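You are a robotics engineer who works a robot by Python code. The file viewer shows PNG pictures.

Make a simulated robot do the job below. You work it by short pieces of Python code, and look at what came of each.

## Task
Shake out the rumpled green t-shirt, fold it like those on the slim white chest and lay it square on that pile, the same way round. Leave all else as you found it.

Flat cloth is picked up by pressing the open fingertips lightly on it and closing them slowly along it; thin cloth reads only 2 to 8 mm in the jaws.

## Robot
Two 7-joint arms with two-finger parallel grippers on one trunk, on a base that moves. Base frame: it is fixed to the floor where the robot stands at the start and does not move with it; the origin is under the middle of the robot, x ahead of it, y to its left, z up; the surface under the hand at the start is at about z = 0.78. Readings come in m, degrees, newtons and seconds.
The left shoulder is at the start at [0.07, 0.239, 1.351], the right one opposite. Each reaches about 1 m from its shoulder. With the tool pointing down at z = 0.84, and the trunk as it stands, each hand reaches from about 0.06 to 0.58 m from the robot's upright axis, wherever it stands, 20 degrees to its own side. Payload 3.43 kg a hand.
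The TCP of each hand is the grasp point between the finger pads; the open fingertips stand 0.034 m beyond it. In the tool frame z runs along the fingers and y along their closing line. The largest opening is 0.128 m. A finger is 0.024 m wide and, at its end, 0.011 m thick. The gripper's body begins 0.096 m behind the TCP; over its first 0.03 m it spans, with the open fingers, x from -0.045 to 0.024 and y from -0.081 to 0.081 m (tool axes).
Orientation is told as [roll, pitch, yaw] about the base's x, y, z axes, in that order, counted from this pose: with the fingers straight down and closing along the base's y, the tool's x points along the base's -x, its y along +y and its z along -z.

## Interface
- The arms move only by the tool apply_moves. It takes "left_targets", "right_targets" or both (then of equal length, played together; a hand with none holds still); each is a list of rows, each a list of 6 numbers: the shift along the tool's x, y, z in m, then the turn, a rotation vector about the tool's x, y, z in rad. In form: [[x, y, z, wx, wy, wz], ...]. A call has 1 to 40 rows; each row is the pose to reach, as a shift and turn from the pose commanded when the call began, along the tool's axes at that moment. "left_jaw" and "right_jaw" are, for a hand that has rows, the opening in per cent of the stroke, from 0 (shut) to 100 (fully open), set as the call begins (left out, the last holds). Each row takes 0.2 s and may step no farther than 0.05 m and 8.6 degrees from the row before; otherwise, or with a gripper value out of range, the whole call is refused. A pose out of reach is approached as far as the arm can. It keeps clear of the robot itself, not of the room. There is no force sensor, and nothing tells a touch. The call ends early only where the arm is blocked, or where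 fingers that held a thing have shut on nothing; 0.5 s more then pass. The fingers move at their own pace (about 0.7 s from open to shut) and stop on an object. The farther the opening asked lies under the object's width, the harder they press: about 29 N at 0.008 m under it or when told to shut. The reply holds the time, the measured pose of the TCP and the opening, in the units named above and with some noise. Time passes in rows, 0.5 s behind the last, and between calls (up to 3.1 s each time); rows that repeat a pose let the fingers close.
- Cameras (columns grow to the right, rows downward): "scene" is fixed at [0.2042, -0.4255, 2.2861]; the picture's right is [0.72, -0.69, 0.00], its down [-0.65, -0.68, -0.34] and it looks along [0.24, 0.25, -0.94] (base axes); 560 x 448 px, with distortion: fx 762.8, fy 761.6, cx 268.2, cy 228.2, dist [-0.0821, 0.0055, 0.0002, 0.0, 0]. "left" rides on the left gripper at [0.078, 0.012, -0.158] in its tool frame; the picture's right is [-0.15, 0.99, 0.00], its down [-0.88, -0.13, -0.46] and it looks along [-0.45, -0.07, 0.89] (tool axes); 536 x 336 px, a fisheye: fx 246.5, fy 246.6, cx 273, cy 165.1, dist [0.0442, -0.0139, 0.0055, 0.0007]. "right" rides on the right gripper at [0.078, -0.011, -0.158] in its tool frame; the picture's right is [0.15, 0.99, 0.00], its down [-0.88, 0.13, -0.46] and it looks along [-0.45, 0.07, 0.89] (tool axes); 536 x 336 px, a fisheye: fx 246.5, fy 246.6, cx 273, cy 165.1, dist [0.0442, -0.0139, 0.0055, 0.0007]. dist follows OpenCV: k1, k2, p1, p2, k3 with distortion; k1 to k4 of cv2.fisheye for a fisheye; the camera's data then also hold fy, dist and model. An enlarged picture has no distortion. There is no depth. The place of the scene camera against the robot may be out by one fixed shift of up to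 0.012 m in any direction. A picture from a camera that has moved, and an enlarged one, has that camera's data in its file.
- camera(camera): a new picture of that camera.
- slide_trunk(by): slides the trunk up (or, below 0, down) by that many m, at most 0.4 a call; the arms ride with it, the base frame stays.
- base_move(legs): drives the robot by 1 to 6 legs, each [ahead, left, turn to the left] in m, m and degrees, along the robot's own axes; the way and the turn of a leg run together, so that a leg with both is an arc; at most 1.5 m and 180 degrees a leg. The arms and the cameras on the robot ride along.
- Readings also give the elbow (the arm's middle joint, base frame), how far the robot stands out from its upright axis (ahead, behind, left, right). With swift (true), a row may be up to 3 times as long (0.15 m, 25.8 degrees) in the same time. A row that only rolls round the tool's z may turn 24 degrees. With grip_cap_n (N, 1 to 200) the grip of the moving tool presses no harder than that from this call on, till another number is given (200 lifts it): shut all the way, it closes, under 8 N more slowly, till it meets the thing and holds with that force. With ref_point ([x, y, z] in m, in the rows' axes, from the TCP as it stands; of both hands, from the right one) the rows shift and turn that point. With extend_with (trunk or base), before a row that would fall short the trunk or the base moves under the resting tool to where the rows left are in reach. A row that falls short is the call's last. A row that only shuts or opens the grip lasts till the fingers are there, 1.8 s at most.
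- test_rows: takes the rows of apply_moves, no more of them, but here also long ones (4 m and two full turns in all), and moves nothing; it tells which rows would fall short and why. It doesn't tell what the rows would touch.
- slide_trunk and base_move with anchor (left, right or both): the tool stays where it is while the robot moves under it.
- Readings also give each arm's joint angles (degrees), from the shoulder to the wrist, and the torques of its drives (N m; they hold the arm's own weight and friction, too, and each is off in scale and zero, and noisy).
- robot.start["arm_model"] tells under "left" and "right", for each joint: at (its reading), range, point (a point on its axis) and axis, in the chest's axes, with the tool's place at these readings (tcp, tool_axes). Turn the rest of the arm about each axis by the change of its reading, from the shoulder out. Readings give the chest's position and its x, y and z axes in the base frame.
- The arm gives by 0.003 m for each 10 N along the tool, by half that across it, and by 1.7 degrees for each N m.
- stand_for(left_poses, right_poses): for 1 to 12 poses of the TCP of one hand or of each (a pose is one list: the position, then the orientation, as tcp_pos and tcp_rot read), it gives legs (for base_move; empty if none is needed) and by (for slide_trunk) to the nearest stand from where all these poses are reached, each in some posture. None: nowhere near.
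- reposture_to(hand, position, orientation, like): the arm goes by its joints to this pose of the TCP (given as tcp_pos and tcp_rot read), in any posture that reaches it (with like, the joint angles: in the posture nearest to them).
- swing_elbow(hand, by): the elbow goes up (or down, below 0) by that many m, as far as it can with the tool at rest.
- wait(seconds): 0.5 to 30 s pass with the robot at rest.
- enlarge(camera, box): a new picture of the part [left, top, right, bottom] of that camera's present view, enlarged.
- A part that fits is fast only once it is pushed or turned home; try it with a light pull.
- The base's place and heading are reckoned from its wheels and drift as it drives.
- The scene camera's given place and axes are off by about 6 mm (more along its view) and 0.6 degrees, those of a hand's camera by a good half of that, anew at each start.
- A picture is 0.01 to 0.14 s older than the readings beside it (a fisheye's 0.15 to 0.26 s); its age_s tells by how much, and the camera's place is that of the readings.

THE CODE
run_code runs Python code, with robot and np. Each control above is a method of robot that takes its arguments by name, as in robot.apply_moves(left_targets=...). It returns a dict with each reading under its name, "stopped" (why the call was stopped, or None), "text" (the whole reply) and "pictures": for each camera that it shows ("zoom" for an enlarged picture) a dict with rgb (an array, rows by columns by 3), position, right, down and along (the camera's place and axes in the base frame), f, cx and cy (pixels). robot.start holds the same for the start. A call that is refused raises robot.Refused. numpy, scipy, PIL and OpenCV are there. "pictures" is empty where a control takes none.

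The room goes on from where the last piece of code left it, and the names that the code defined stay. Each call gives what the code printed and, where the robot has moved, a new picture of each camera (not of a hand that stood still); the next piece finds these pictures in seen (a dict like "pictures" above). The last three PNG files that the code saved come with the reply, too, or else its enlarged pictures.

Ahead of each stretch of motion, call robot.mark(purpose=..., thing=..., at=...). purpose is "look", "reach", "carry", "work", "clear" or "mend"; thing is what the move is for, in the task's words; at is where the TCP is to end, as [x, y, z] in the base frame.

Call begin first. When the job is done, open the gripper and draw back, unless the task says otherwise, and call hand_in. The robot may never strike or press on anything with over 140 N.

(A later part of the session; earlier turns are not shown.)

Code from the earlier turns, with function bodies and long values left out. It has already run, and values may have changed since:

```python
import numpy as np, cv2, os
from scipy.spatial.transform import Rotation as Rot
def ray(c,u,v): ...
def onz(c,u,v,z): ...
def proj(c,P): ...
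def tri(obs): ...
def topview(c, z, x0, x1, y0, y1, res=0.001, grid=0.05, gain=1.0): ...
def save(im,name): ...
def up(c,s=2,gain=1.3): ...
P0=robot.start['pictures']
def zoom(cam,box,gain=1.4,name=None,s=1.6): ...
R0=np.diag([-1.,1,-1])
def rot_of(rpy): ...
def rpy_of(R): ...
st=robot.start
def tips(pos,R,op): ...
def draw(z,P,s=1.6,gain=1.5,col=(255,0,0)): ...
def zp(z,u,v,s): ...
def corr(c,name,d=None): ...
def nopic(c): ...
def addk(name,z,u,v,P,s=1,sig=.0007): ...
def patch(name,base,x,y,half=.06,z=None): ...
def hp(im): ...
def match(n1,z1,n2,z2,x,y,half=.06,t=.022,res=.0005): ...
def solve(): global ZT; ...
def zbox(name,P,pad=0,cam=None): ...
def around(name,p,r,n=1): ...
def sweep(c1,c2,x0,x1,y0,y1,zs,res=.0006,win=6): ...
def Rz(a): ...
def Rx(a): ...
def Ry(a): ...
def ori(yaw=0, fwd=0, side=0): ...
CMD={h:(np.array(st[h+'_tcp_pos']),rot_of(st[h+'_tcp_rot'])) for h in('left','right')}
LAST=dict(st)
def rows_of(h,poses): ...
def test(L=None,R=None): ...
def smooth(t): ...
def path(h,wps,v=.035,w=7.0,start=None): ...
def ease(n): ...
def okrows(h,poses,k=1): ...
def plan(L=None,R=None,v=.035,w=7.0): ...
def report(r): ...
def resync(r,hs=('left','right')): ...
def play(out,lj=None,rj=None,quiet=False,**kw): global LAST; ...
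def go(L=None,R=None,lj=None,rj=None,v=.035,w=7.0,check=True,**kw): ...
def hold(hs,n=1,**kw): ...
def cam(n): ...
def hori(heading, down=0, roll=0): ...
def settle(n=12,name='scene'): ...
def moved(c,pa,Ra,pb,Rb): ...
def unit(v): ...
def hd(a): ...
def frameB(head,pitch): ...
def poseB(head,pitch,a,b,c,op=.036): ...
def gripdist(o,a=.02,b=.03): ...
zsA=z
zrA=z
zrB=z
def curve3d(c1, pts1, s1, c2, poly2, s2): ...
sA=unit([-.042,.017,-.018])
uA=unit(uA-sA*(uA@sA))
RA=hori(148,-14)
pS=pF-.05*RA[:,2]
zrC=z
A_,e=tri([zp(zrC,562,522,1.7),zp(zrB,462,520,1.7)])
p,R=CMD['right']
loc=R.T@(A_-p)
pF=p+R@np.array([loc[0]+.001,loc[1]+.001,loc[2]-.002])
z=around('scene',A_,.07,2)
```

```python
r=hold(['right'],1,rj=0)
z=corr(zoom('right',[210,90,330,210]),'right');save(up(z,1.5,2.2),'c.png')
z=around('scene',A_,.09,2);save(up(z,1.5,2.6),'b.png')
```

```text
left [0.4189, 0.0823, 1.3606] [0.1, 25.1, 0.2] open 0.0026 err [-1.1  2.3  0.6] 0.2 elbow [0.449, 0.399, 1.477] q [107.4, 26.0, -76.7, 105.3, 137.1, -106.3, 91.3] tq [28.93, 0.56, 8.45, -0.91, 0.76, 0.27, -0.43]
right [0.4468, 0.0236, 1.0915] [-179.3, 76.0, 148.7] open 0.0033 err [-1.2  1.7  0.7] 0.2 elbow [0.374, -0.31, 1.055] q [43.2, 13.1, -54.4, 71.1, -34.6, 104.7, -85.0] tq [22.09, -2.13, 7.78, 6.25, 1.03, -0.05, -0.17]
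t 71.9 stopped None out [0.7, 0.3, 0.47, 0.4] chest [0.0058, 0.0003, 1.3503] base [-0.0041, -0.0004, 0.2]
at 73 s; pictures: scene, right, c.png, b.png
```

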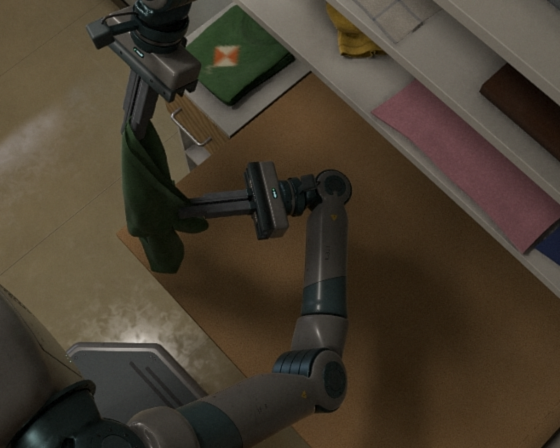

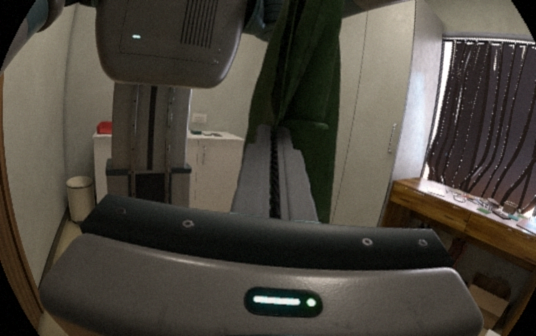

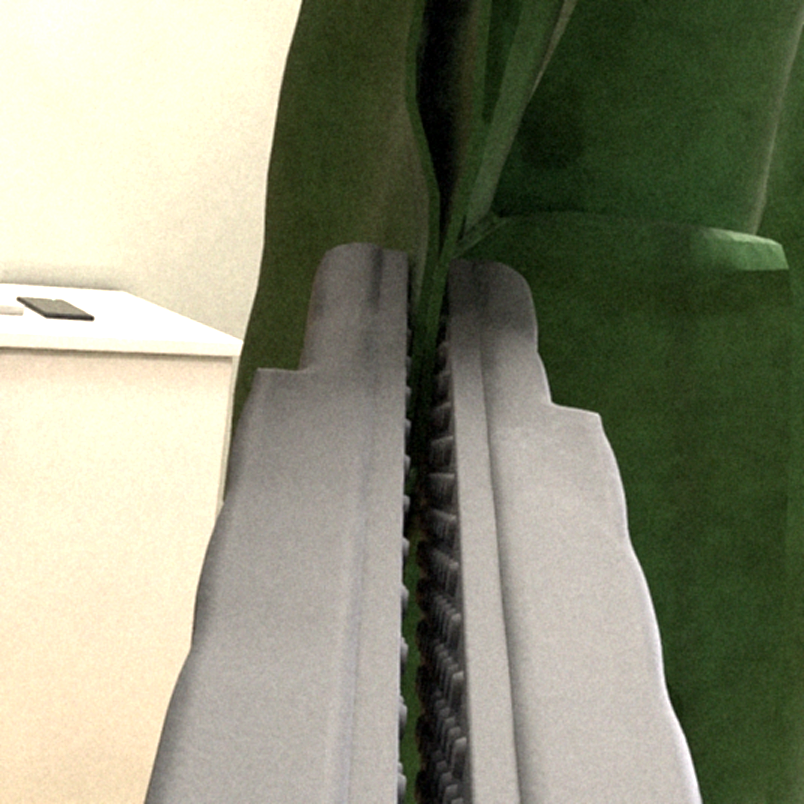

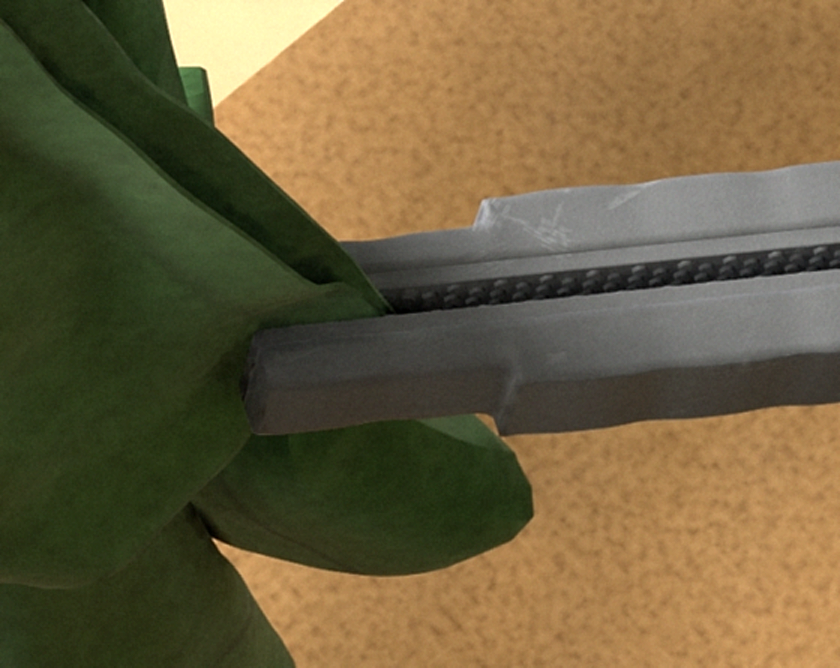

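```python
AM=st['arm_model']
def fk(h,q,chest=None):
    m=AM[h];R=np.eye(3);t=np.zeros(3);pts=[];axs=[]
    for i in range(7):
        p=R@np.array(m['point'][i])+t;a=R@unit(m['axis'][i]);pts.append(p);axs.append(a)
        Ri=Rot.from_rotvec(a*np.radians(q[i]-m['at'][i])).as_matrix();R=Ri@R;t=Ri@(t-p)+p
    c=np.array(LAST['chest position'] if chest is None else chest)
    T=np.array(m['tool_axes']).T
    return R@np.array(m['tcp'])+t+c,R@T,np.array(pts)+c,np.array(axs)
def ikstep(h,q,p,R,chest=None,k=0.,W=np.ones(7)):
    q=np.array(q,float);rg=np.array(AM[h]['range'])
    for it in range(12):
        P,Q,pts,axs=fk(h,q,chest)
        e=np.r_[p-P,.3*Rot.from_matrix(R@Q.T).as_rotvec()]
        J=np.vstack([np.cross(axs,P-pts).T,.3*axs.T])
        w=W.copy()
        for _ in range(3):
            Jw=J*w;Jp=(w[:,None]*Jw.T)@np.linalg.inv(Jw@Jw.T+1e-5*np.eye(6))
            dq=Jp@e
            if it==0 and k: dq+=(np.eye(7)-Jp@J)@(k*np.radians(rg.mean(1)-q)*w)
            qn=q+np.degrees(dq);over=((qn<rg[:,0])|(qn>rg[:,1]))&(w>.02)
            if not over.any():break
            w[over]=.01
        q=np.clip(qn,rg[:,0],rg[:,1])
    return q,np.linalg.norm(e)
def sim(h,poses,q=None,chest=None,k=0.):
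    q=LAST[h+'_joint angles'] if q is None else q;E=[];Qs=[];er=[]
    for p,R in poses:
        q,e=ikstep(h,q,p,R,chest,k);E.append(fk(h,q,chest)[2][3]);Qs.append(q);er.append(e)
    return np.array(E),np.array(Qs),np.array(er)
# check against two past moves
def past(h,q0,s0,wps,k):
    f,T=path(h,wps,start=s0);n=int(T)+2
    E,Qs,er=sim(h,[f(s) for s in ease(n)],q0,k=k);return E[-1].round(3),Qs[-1].round()
for k in(0,.02,.05):
    print(k,past('right',[46.5,33.3,-68.1,103,-125.8,93,-98.3],(np.array([.5395,-.167,.86]),ori(-20)),[([.535,-.167,.93],ori(-22,0,3)),([.51,-.16,1.12],ori(-55,0,35)),([.47,-.14,1.38],ori(-85,0,72))],k),'true [0.335,-0.543,1.202]')
    print(k,past('left',st['left_joint angles'],(np.array(st['left_tcp_pos']),R0),[([.46,.16,1.0],ori(90,0,-65))],k),'true [0.222,0.606,1.185]')
    print(k,past('right',[54.6,46.5,-18.3,123.6,-60.3,71.6,-24.1],(np.array([.47,-.14,1.38]),ori(-85,0,72)),[([.43,-.12,1.34],Rz(30)@ori(-85,0,72))],k),'true [0.377,-0.478,1.168]')
for yc in(0,-.05,-.1):
    o=plan(L=[([.45,yc+.14,1.30],ori(85,0,-42))],R=[([.45,yc-.08,1.16],hori(105,10)),([.45,yc-.14,1.30],ori(-90,0,42))])
    E,Qs,er=sim('right',o['right']);print(yc,E[:,1].min().round(3),E[-1].round(3),Qs[-1].round(),er.max().round(4))
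```

```text
0 (array([ 0.332, -0.544,  1.202]), array([ 54.,  47., -19., 123., -60.,  71., -25.])) true [0.335,-0.543,1.202]
0 (array([0.226, 0.604, 1.182]), array([ 39.,  62., -67., 113., 125., -41., 102.])) true [0.222,0.606,1.185]
0 (array([ 0.376, -0.477,  1.167]), array([ 54.,  36., -23., 113., -46.,  90., -43.])) true [0.377,-0.478,1.168]
0.02 (array([ 0.312, -0.576,  1.241]), array([ 59.,  54., -29., 123., -55.,  63., -31.])) true [0.335,-0.543,1.202]
0.02 (array([0.21 , 0.596, 1.152]), array([ 30.,  59., -54., 113., 119., -46., 107.])) true [0.222,0.606,1.185]
0.02 (array([ 0.374, -0.487,  1.176]), array([ 55.,  37., -25., 113., -44.,  88., -45.])) true [0.377,-0.478,1.168]
0.05 (array([ 0.301, -0.59 ,  1.265]), array([ 63.,  58., -36., 123., -51.,  59., -34.])) true [0.335,-0.543,1.202]
0.05 (array([0.193, 0.581, 1.117]), array([ 22.,  55., -42., 113., 113., -53., 111.])) true [0.222,0.606,1.185]
0.05 (array([ 0.37 , -0.497,  1.186]), array([ 56.,  39., -28., 113., -43.,  86., -47.])) true [0.377,-0.478,1.168]
0 -0.582 [ 0.336 -0.573  1.315] [ 78.  55. -51. 128. -66.  77. -15.] 0.0
-0.05 -0.608 [ 0.299 -0.599  1.307] [ 73.  61. -45. 126. -62.  80. -22.] 0.0
-0.1 -0.628 [ 0.261 -0.62   1.303] [ 68.  66. -40. 123. -58.  84. -29.] 0.0
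at 73 s; pictures: none, as the robot has not moved
```

```python
def chk(o,verbose=True,chest=None,q0=None):
    res={}
    for h in o:
        E,Qs,er=sim(h,o[h],None if q0 is None else q0[h],chest)
        W=np.array([fk(h,q,chest)[2][5] for q in Qs]);rg=np.array(AM[h]['range'])
        mg=np.minimum(Qs-rg[:,0],rg[:,1]-Qs).min(0)
        if verbose: print(h,'n',len(E),'elbow y',E[:,1].min().round(3),E[:,1].max().round(3),'xmax',E[:,0].max().round(2),'zmin',E[:,2].min().round(2),'end',E[-1].round(2),'wrist',W[-1].round(2),'q',Qs[-1].round(),'margin',mg.round(),'err',er.max().round(4))
        res[h]=Qs[-1]
    return res
for yc,x,z,ln in[(.03,.45,1.28,50),(.05,.47,1.27,55),(.06,.48,1.27,45)]:
    o=plan(L=[([x,yc+.14,z],ori(85,0,-ln))],R=[([.45,yc-.08,1.16],hori(105,10)),([x,yc-.14,z],ori(-85,0,ln))])
    print(yc,x,z,ln,gripdist(o,0,0).round(3).max());chk(o)
```

```text
0.03 0.45 1.28 50 0.28
left n 13 elbow y 0.409 0.626 xmax 0.45 zmin 1.38 end [0.26 0.63 1.38] wrist [0.45 0.35 1.43] q [ 96.  68. -83. 128. 127. -55. 139.] margin [64. 50. 64. 16. 27. 10. 33.] err 0.0
right n 13 elbow y -0.572 -0.325 xmax 0.37 zmin 1.06 end [ 0.33 -0.57  1.29] wrist [ 0.45 -0.29  1.43] q [ 71.  55. -51. 130. -69.  67. -21.] margin [99. 38. 93. 14. 95. 13. 87.] err 0.0
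0.05 0.47 1.27 55 0.28
left n 13 elbow y 0.41 0.633 xmax 0.45 zmin 1.36 end [0.25 0.63 1.36] wrist [0.47 0.38 1.41] q [ 91.  70. -82. 123. 132. -55. 129.] margin [64. 50. 65. 21. 27. 10. 43.] err 0.0
right n 13 elbow y -0.562 -0.322 xmax 0.37 zmin 1.06 end [ 0.34 -0.56  1.27] wrist [ 0.47 -0.28  1.41] q [ 68.  53. -51. 127. -70.  62. -25.] margin [102.  38.  93.  17.  94.  13.  87.] err 0.0
0.06 0.48 1.27 45 0.28
left n 13 elbow y 0.409 0.623 xmax 0.45 zmin 1.38 end [0.27 0.62 1.38] wrist [0.48 0.37 1.44] q [ 97.  67. -84. 122. 126. -62. 136.] margin [64. 50. 63. 22. 27. 10. 36.] err 0.0
right n 13 elbow y -0.539 -0.324 xmax 0.37 zmin 1.06 end [ 0.37 -0.54  1.3 ] wrist [ 0.48 -0.25  1.44] q [ 76.  48. -57. 125. -74.  70. -19.] margin [94. 38. 90. 18. 90. 13. 87.] err 0.0
at 73 s; pictures: none, as the robot has not moved
```

```python
yc=.06
o=plan(L=[([.47,yc+.14,1.29],ori(88,0,-47))],R=[([.455,yc-.08,1.16],hori(105,10)),([.47,yc-.14,1.29],ori(-88,0,47))],v=.025,w=5.5)
print(gripdist(o,0,0).round(3));chk(o)
robot.mark(purpose='work',thing='green t-shirt: spread it by the hem corners',at=[.47,yc-.14,1.29])
r=play(o)
settle(10)
z=around('scene',[.47,yc,1.1],.27);save(up(z,1.7,2),'b.png');zsA=z
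```

```text
[0.275 0.27  0.265 0.259 0.252 0.246 0.241 0.237 0.234 0.233 0.232 0.234
 0.238 0.245 0.256 0.271 0.28 ]
left n 17 elbow y 0.406 0.627 xmax 0.45 zmin 1.38 end [0.26 0.63 1.38] wrist [0.47 0.37 1.45] q [ 99.  68. -84. 123. 129. -62. 139.] margin [64. 50. 63. 21. 27. 10. 33.] err 0.0
right n 17 elbow y -0.542 -0.319 xmax 0.37 zmin 1.06 end [ 0.37 -0.54  1.3 ] wrist [ 0.47 -0.25  1.45] q [ 77.  48. -55. 126. -72.  69. -14.] margin [93. 37. 92. 17. 92. 12. 87.] err 0.0
left [0.4685, 0.2021, 1.2904] [-2.0, 47.1, 87.1] open 0.003 err [-1.5  2.1  0.4] 0.2 elbow [0.251, 0.6281, 1.382] q [98.2, 69.0, -82.3, 123.2, 128.9, -62.6, 139.2] tq [19.85, -1.22, 8.35, -1.37, 0.32, 0.64, -0.45]
right [0.4683, -0.0776, 1.2907] [2.0, 46.9, -87.2] open 0.0033 err [-1.7  2.4  0.7] 0.1 elbow [0.374, -0.539, 1.302] q [77.3, 47.9, -54.4, 127.3, -72.1, 69.6, -12.7] tq [19.89, 1.74, 9.85, -1.15, 0.09, -0.63, -0.1]
t 77.3 stopped None out [0.54, 0.3, 0.7, 0.62] chest [0.0047, 0.0004, 1.3508] base [-0.0041, -0.0004, 0.2]
659 895 576 244 254 374 280 35 240
at 80 s; pictures: scene, right, left, b.png
```

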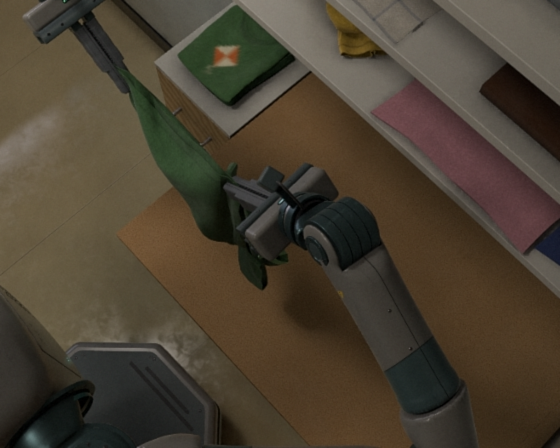

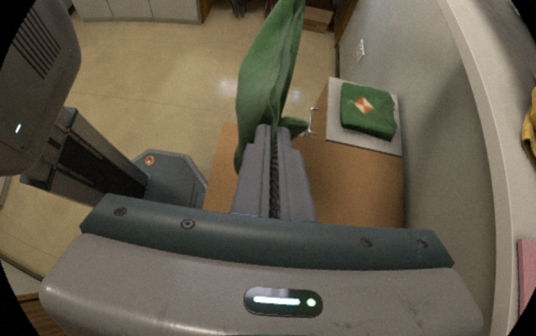

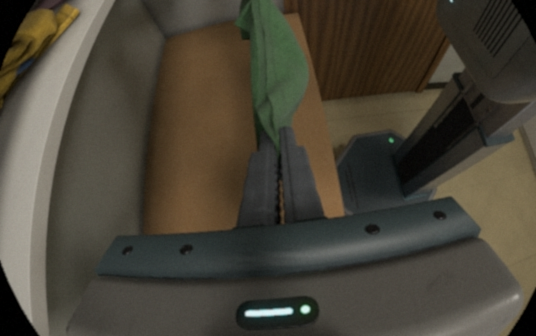

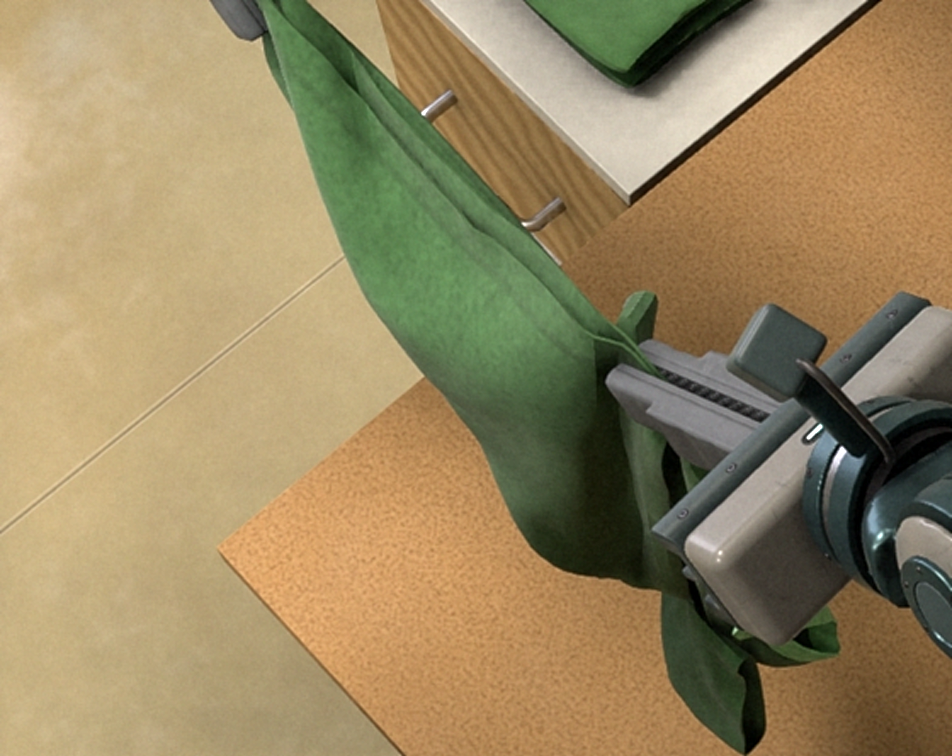

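```python
z=around('scene',[.47,yc,1.1],.3);save(up(z,1.7,2),'b.png');zsA=z
z=corr(zoom('right',[200,0,340,200]),'right');a=up(z,1.5,1.5)
z=corr(zoom('left',[210,0,340,200]),'left');b=up(z,1.5,1.7);save(np.hstack([a,b]),'a.png')
zpr=around('right',[.83,.37,.79],.19,3);save(up(zpr,1.8,1.5),'c.png')
```

```text
at 80 s; pictures: b.png, a.png, c.png
```

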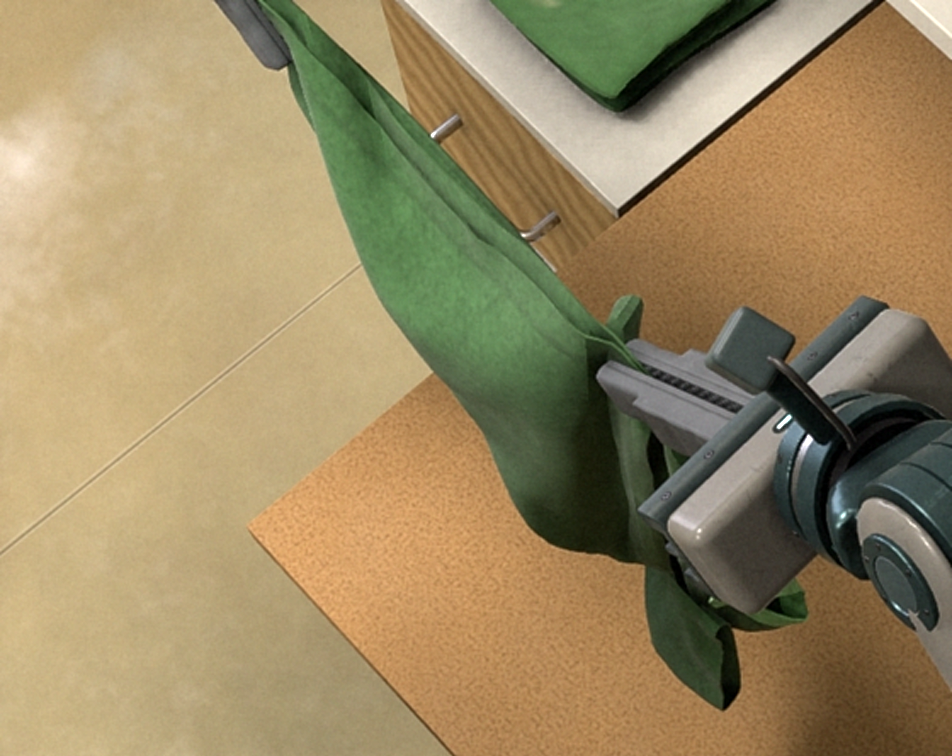

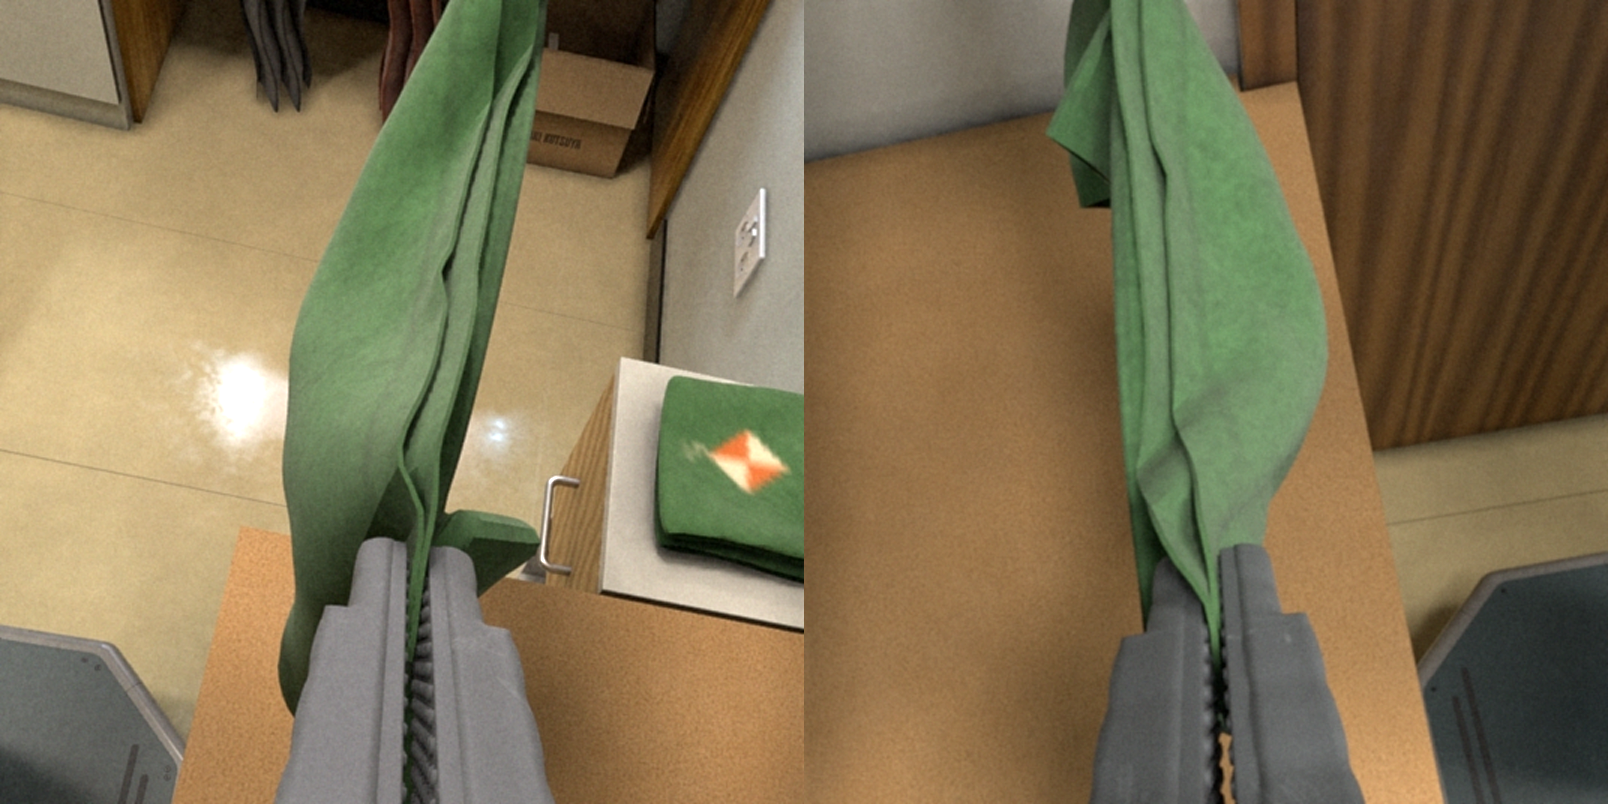

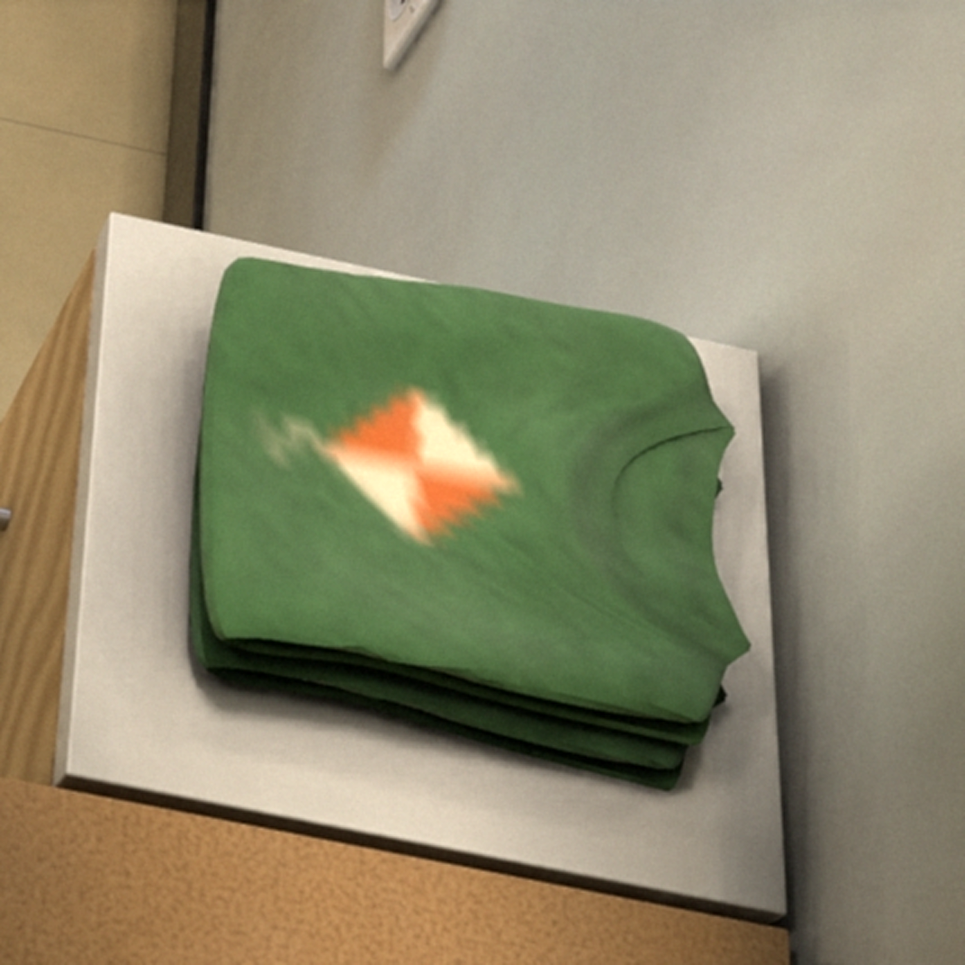

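```python
def both(x,yc,z,half=.145,ln=42,fwd=0,yaw=88):
    return (np.array([x,yc+half,z]),ori(yaw,fwd,-ln)),(np.array([x,yc-half,z]),ori(-yaw,fwd,ln))
def bothrows(lst):
    b=[both(*a) if not isinstance(a,dict) else both(**a) for a in lst]
    return {'left':[q[0] for q in b],'right':[q[1] for q in b]}
y1=.085
seq=[(.48,.07,1.295,.143,45),(.485,y1,1.30,.145,44)]+[(.54,y1,1.335,.145,44)]*2+[(.44,y1,1.28,.145,44)]*2+[(.54,y1,1.335,.145,44)]*2+[(.44,y1,1.28,.145,44)]*2+[(.48,y1,1.30,.145,44)]*2
o=bothrows(seq);chk(o);print(okrows('left',o['left'],3),test(o['left'],o['right'])['text'])
```

```text
left n 12 elbow y 0.603 0.642 xmax 0.3 zmin 1.38 end [0.25 0.63 1.39] wrist [0.48 0.39 1.47] q [ 99.  69. -82. 119. 129. -69. 137.] margin [68. 74. 64. 18. 33. 41. 33.] err 0.0
right n 12 elbow y -0.528 -0.489 xmax 0.42 zmin 1.31 end [ 0.4  -0.52  1.32] wrist [ 0.48 -0.22  1.47] q [ 81.  44. -58. 123. -73.  72. -12.] margin [ 86.  63.  89.  13.  88.  38. 153.] err 0.0
True every row is in reach
at 80 s; pictures: scene
```

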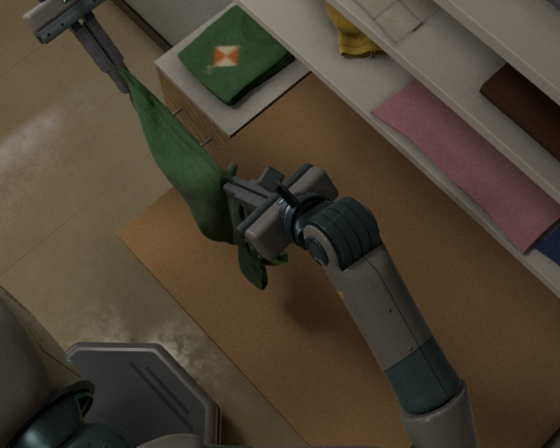

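```python
y1=.095
seq=[(.47,.075,1.295,.143,45),(.46,y1,1.30,.145,44)]+[(.515,y1,1.34,.145,44)]*2+[(.42,y1,1.285,.145,44)]*2+[(.515,y1,1.34,.145,44)]*2+[(.42,y1,1.285,.145,44)]*2+[(.46,y1,1.30,.145,44)]*2
o=bothrows(seq);chk(o)
robot.mark(purpose='work',thing='green t-shirt: shake it out',at=[.46,y1-.145,1.30])
r=play(o,swift=True)
settle(10)
z=around('scene',[.46,y1,1.1],.3);save(up(z,1.7,2),'b.png');zsA=z
```

```text
left n 12 elbow y 0.616 0.65 xmax 0.27 zmin 1.38 end [0.23 0.64 1.38] wrist [0.46 0.4  1.47] q [ 99.  72. -81. 121. 130. -69. 137.] margin [68. 71. 65. 16. 32. 40. 33.] err 0.0
right n 12 elbow y -0.525 -0.49 xmax 0.42 zmin 1.31 end [ 0.4  -0.51  1.32] wrist [ 0.46 -0.21  1.47] q [ 82.  44. -58. 127. -74.  71.  -8.] margin [ 85.  63.  89.  10.  88.  39. 158.] err 0.0
left [0.4572, 0.2424, 1.302] [-2.2, 44.3, 87.0] open 0.003 err [-2.8  2.4  2. ] 0.4 elbow [0.224, 0.639, 1.387] q [101.7, 72.7, -83.0, 121.9, 130.8, -68.8, 136.8] tq [18.99, -2.31, 7.58, -2.11, 0.27, 0.48, -0.53]
right [0.4563, -0.0462, 1.301] [2.2, 43.9, -86.9] open 0.0033 err [-3.7  3.8  1. ] 0.2 elbow [0.402, -0.511, 1.324] q [82.3, 42.9, -57.4, 127.9, -74.4, 71.0, -5.9] tq [19.74, 1.26, 9.53, -1.17, -0.05, -0.13, -0.05]
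t 82.7 stopped None out [0.52, 0.3, 0.72, 0.59] chest [0.0024, 0.0011, 1.3505] base [-0.0044, -0.0004, 0.2]
11663 10694 3166 7687 3901 1926 5009 3478 3681
at 85 s; pictures: scene, right, left, b.png
```

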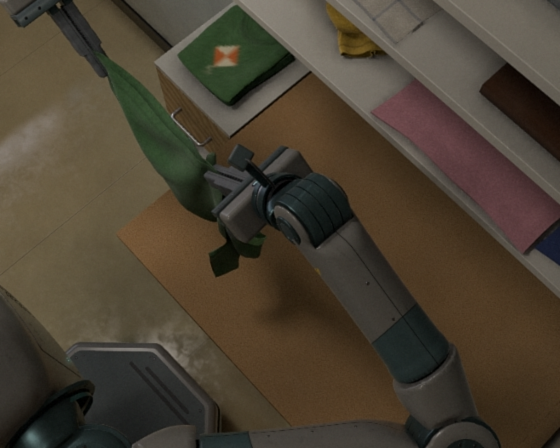

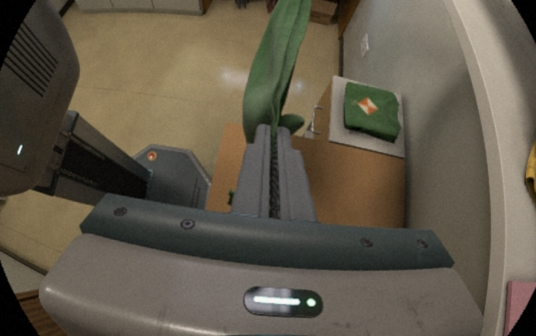

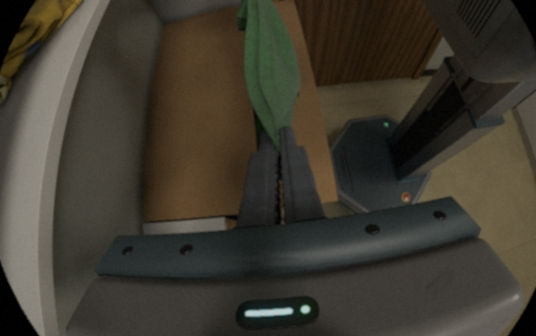

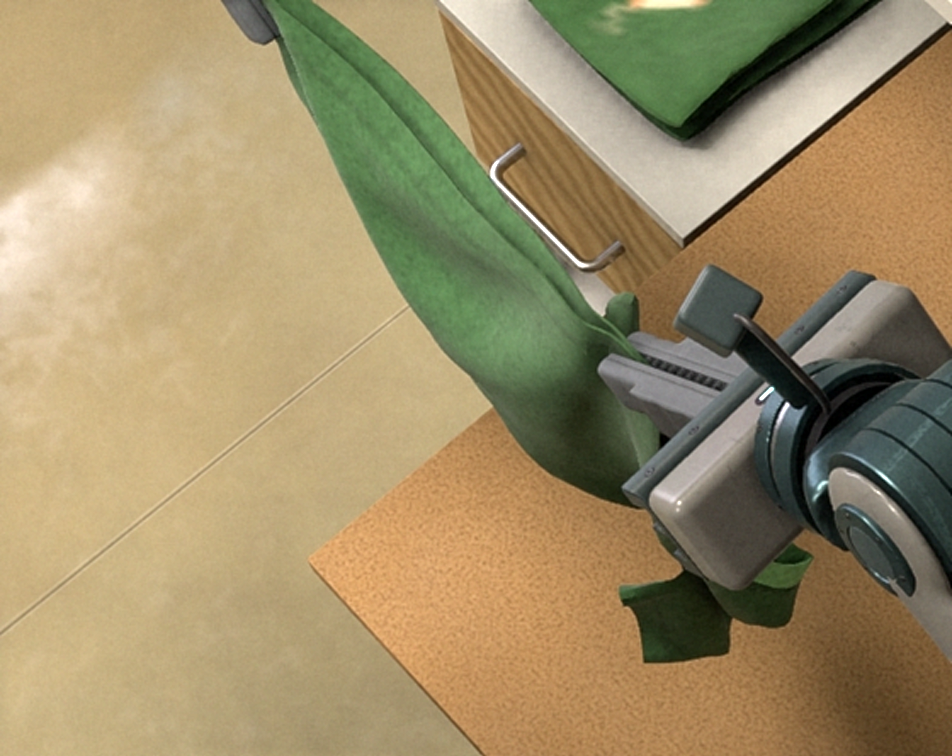

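```python
def camat(h,p,R):
    c=nopic(P0[h]);return corr(moved(c,np.array(st[h+'_tcp_pos']),rot_of(st[h+'_tcp_rot']),np.array(p),R),h)
c1=camat('left',[.4385,.0709,1.1503],ori(90,0,-90));c2=camat('left',[.419,.0811,1.3609],Rz(-90)@ori(90,0,-25))
print(tri([(c1,335,104),(c2,51,133)]),tri([(c1,364,102),(c2,51,100)]))
resync(LAST)
# in a frame that moves with the base: base at (-0.2,0.05)
bx,by=-.20,.05
def rel(x,yc,*a,**k): return both(x-bx,yc-by,*a,**k)
w=[rel(.26,.06,1.12,.145,42),rel(.26,-.07,.87,.145,38)]
o=plan(L=[q[0] for q in w],R=[q[1] for q in w]);q0=chk(o)
E,_,_=sim('right',o['right']);print((E+[bx,by,0]).round(2))
```

```text
(array([ 0.2434, -0.628 ,  1.    ]), array([0.0001, 0.0001])) (array([ 0.1329, -0.6312,  0.9952]), array([0.0004, 0.0004]))
left n 14 elbow y 0.474 0.638 xmax 0.39 zmin 1.19 end [0.39 0.47 1.19] wrist [0.46 0.17 1.06] q [  65.   37. -106.  110.   67.  -32.  164.] margin [70. 60. 41. 16. 35. 49.  8.] err 0.0
right n 14 elbow y -0.607 -0.518 xmax 0.39 zmin 1.18 end [ 0.21 -0.6   1.18] wrist [ 0.46 -0.41  1.06] q [ 38.  63. -69. 105. -83.  49. -68.] margin [ 90.  68.  78.  14.  78.  45. 104.] err 0.0
[[ 0.19 -0.47  1.31]
 [ 0.17 -0.48  1.29]
 [ 0.15 -0.5   1.28]
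 [ 0.13 -0.51  1.26]
 [ 0.11 -0.52  1.25]
 [ 0.09 -0.53  1.24]
 [ 0.08 -0.54  1.23]
 [ 0.06 -0.55  1.22]
 [ 0.05 -0.55  1.22]
 [ 0.04 -0.56  1.21]
 [ 0.03 -0.56  1.2 ]
 [ 0.02 -0.56  1.2 ]
 [ 0.02 -0.56  1.19]
 [ 0.01 -0.55  1.18]]
at 85 s; pictures: none, as the robot has not moved
```

```python
def base(legs,**k):
    r=robot.base_move(legs=legs,**k);LAST.update(r);resync(r);report(r);return r
robot.mark(purpose='carry',thing='green t-shirt: hang it before the table edge',at=[.255,-.205,.87])
r=base([[-.2,.08,0]])
w=[both(.255,.07,1.12,.145,42),both(.255,-.06,.87,.145,38)]
o=plan(L=[q[0] for q in w],R=[q[1] for q in w]);q0=chk(o);print(gripdist(o,0,0).round(3))
r=play(o)
```

```text
left [0.2553, 0.3252, 1.3009] [-1.9, 44.2, 87.6] open 0.003 err [0. 0. 0.] 0.0 elbow [0.017, 0.72, 1.387] q [101.7, 72.6, -83.0, 121.8, 130.8, -68.8, 136.8] tq [19.64, -0.68, 8.43, -1.41, 0.22, 0.46, -0.35]
right [0.2563, 0.0366, 1.3001] [1.9, 43.9, -86.7] open 0.0033 err [0. 0. 0.] 0.0 elbow [0.202, -0.428, 1.324] q [82.3, 42.9, -57.4, 127.8, -74.3, 71.0, -5.9] tq [20.81, 2.34, 10.19, -0.72, -0.12, -0.28, -0.05]
t 87.8 stopped None out [0.53, 0.3, 0.72, 0.59] chest [-0.1979, 0.0809, 1.3505] base [-0.2009, 0.0815, 0.3]
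left n 15 elbow y 0.539 0.719 xmax 0.2 zmin 1.18 end [0.2  0.54 1.18] wrist [0.25 0.23 1.06] q [  64.   35. -106.  110.   64.  -33.  169.] margin [70. 58. 41. 15. 35. 49.  3.] err 0.0
right n 15 elbow y -0.537 -0.437 xmax 0.19 zmin 1.19 end [ 0.   -0.53  1.19] wrist [ 0.26 -0.35  1.06] q [ 37.  65. -69. 105. -80.  49. -71.] margin [ 90.  67.  78.  14.  81.  44. 101.] err 0.0
[0.289 0.289 0.289 0.29  0.29  0.29  0.29  0.29  0.29  0.29  0.29  0.29
 0.29  0.29  0.29 ]
left [0.256, 0.0814, 0.8694] [-1.5, 38.1, 87.5] open 0.003 err [ 1.  -3.6 -0.6] 0.1 elbow [0.176, 0.543, 1.155] q [58.6, 35.2, -97.9, 110.5, 64.5, -38.6, 164.1] tq [24.6, 6.2, 7.41, 4.21, 0.13, 0.16, -0.37]
right [0.2545, -0.2039, 0.8697] [1.4, 38.3, -87.2] open 0.0033 err [-0.5  1.1 -0.3] 0.5 elbow [0.002, -0.534, 1.19] q [35.8, 65.2, -67.7, 105.6, -80.7, 48.7, -71.2] tq [13.0, 14.78, 9.63, 2.25, -0.15, 0.12, -0.15]
t 91.6 stopped None out [0.53, 0.3, 0.53, 0.7] chest [-0.1988, 0.0789, 1.3507] base [-0.2009, 0.0815, 0.3]
at 92 s; pictures: scene, right, left
```

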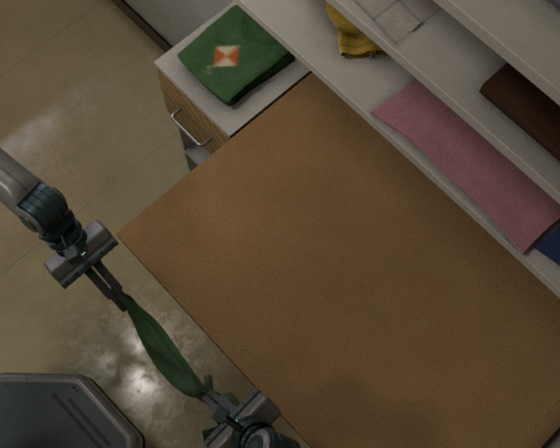

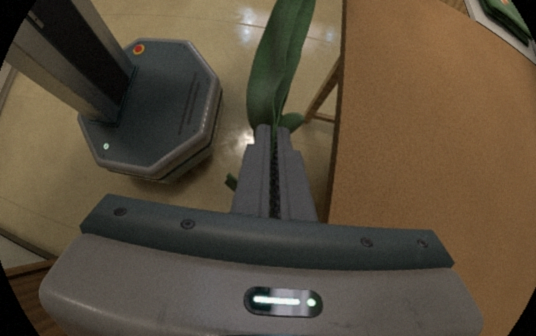

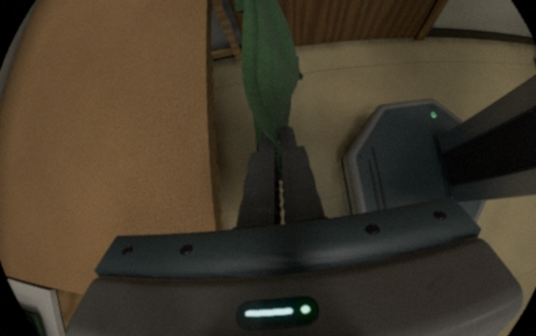

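```python
cr=cam('right');print('leg foot',onz(cr,306,119,0))
cl=cam('left');print('right leg foot',onz(cl,240,57,0))
w=[both(.50,-.06,.852,.141,38)]
o=plan(L=[q[0] for q in w],R=[q[1] for q in w],v=.02);q0=chk(o)
robot.mark(purpose='work',thing='green t-shirt: draw it flat onto the table',at=[.80,-.2,.82])
r=play(o)
z=around('scene',[.4,-.06,.75],.3);save(up(z,1.7,2),'b.png');zsA=z
```

```text
leg foot [0.44837051 0.20359789 0.        ]
right leg foot [ 0.42475214 -0.67646968  0.        ]
left n 13 elbow y 0.406 0.54 xmax 0.24 zmin 1.16 end [0.24 0.41 1.16] wrist [0.5  0.23 1.04] q [ 62.  16. -87.  54. 108. -51. 109.] margin [107.  39.  48.  36.  56.  64.  10.] err 0.0
right n 13 elbow y -0.528 -0.369 xmax 0.18 zmin 1.15 end [ 0.18 -0.37  1.15] wrist [ 0.5  -0.35  1.04] q [ 55.  33. -65.  45. -74.  71. -95.] margin [103.  56.  79.  41.  84.  44.  77.] err 0.0
left [0.4996, 0.0791, 0.8523] [-1.4, 38.2, 87.5] open 0.003 err [-0.4 -1.9  0.3] 0.3 elbow [0.237, 0.411, 1.156] q [62.0, 16.3, -85.7, 55.6, 106.2, -50.9, 110.7] tq [32.92, 3.58, 7.11, 2.2, 0.33, 0.41, -0.53]
right [0.5, -0.2018, 0.8514] [1.7, 38.3, -87.3] open 0.0033 err [ 0.  -0.8 -0.6] 0.4 elbow [0.176, -0.38, 1.149] q [54.5, 35.3, -65.5, 49.0, -73.1, 69.8, -94.1] tq [25.2, 8.12, 8.0, 2.34, 0.14, 0.0, -0.12]
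t 96.7 stopped None out [0.77, 0.3, 0.4, 0.54] chest [-0.1971, 0.079, 1.3507] base [-0.2009, 0.0815, 0.3]
at 97 s; pictures: scene, right, left, b.png
```

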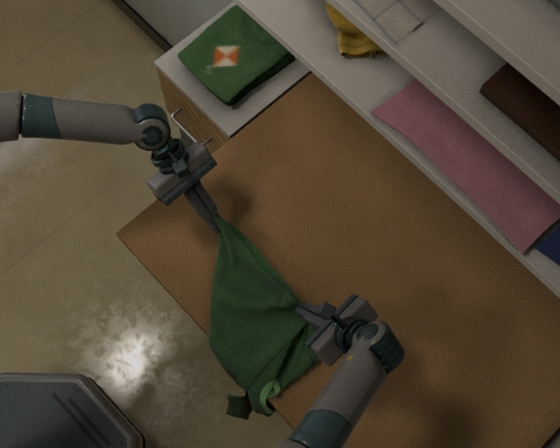

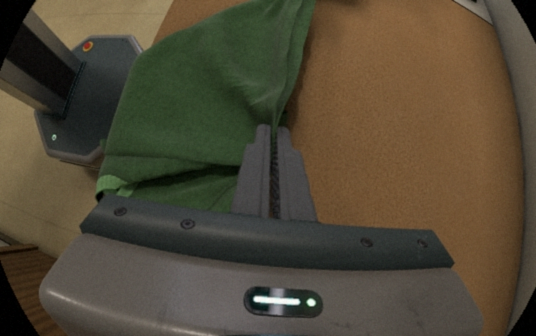

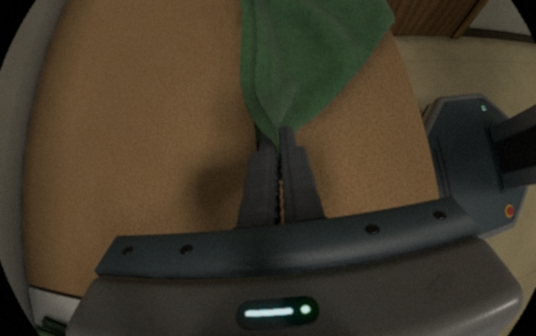

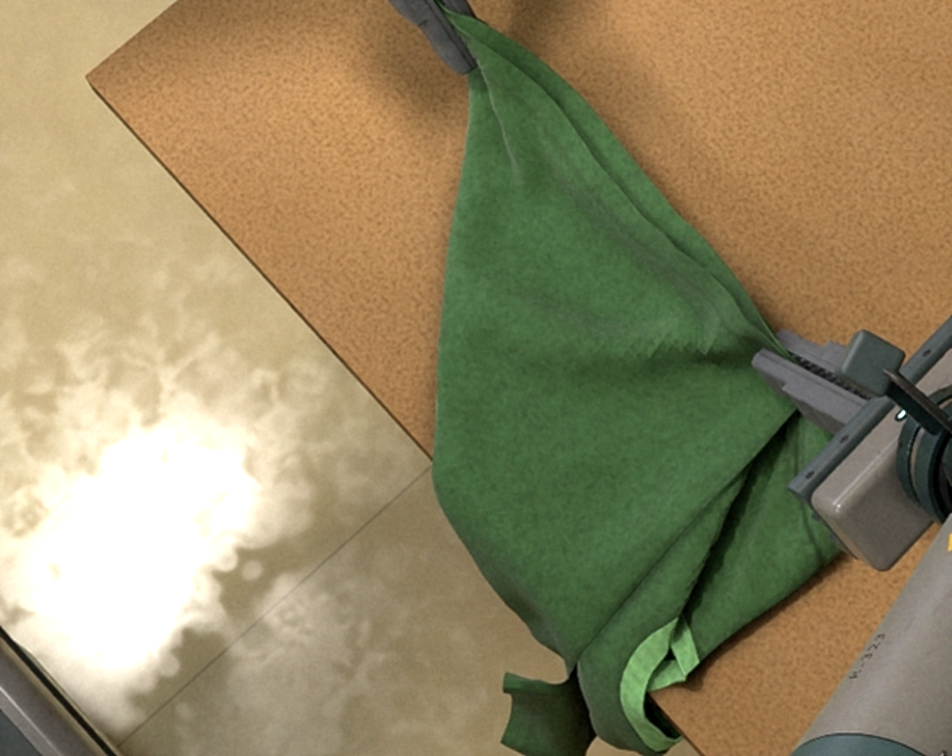

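```python
z=corr(zoom('scene',[195,270,365,440]),'scene');save(up(z,1.9,2.2),'a.png');zsA=z
z=corr(zoom('right',[70,0,330,240]),'right');save(up(z,1.9,1.6),'b.png');zrA=z
z=corr(zoom('left',[220,0,420,170]),'left');save(up(z,1.7,2),'c.png');zlA=z
```

```text
at 97 s; pictures: a.png, b.png, c.png
```

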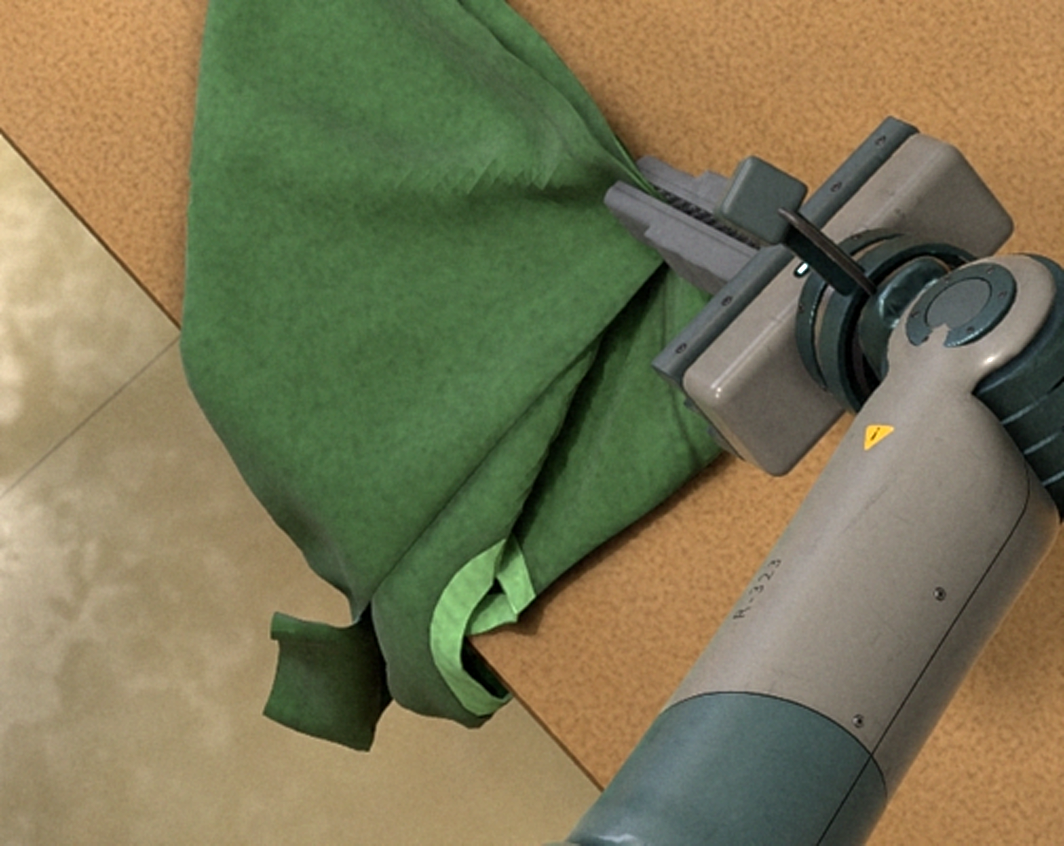

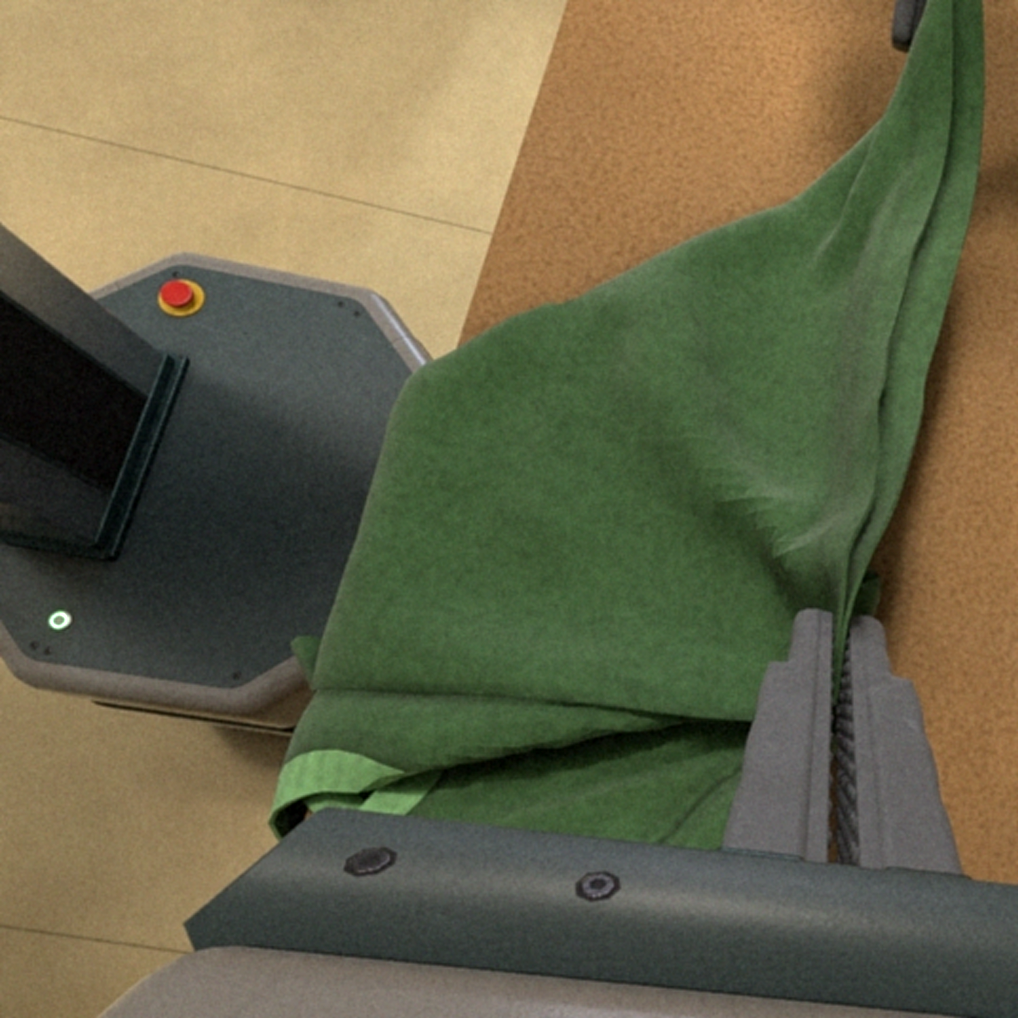

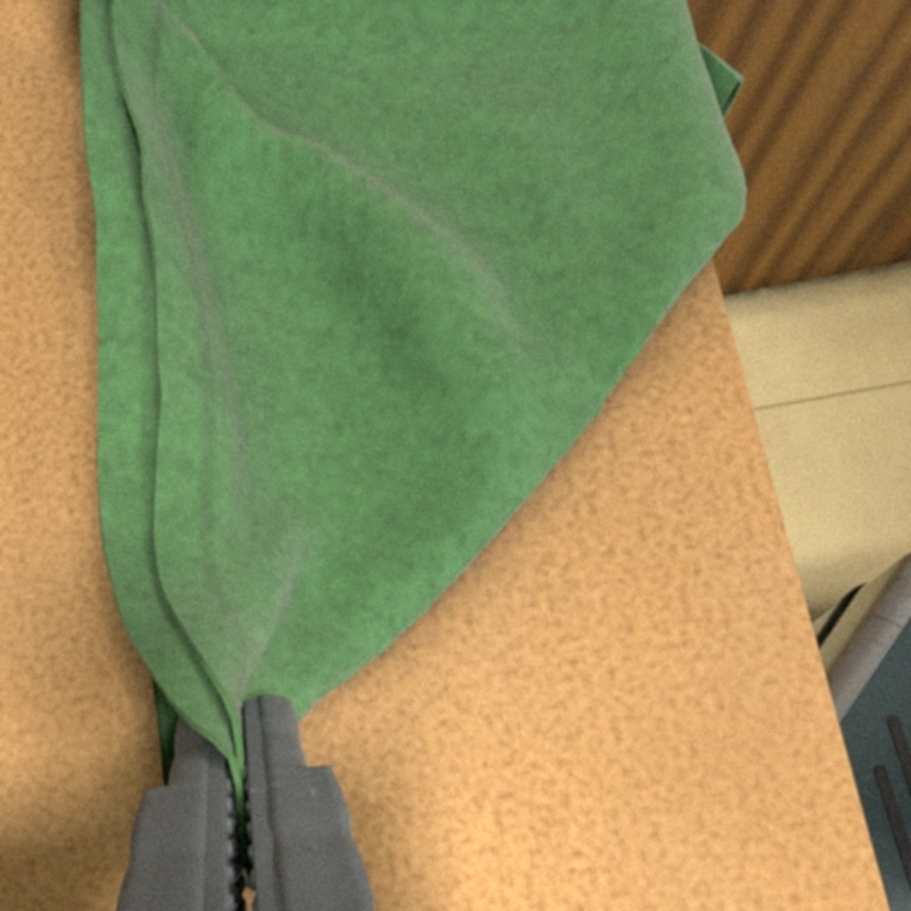

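```python
z=corr(zoom('right',[255,95,315,155]),'right');save(up(z,1.7,2.2),'b.png')
z=around('scene',[.5,-.19,.83],.06,3);save(up(z,1.7,2.5),'a.png')
```

```text
at 97 s; pictures: b.png, a.png
```

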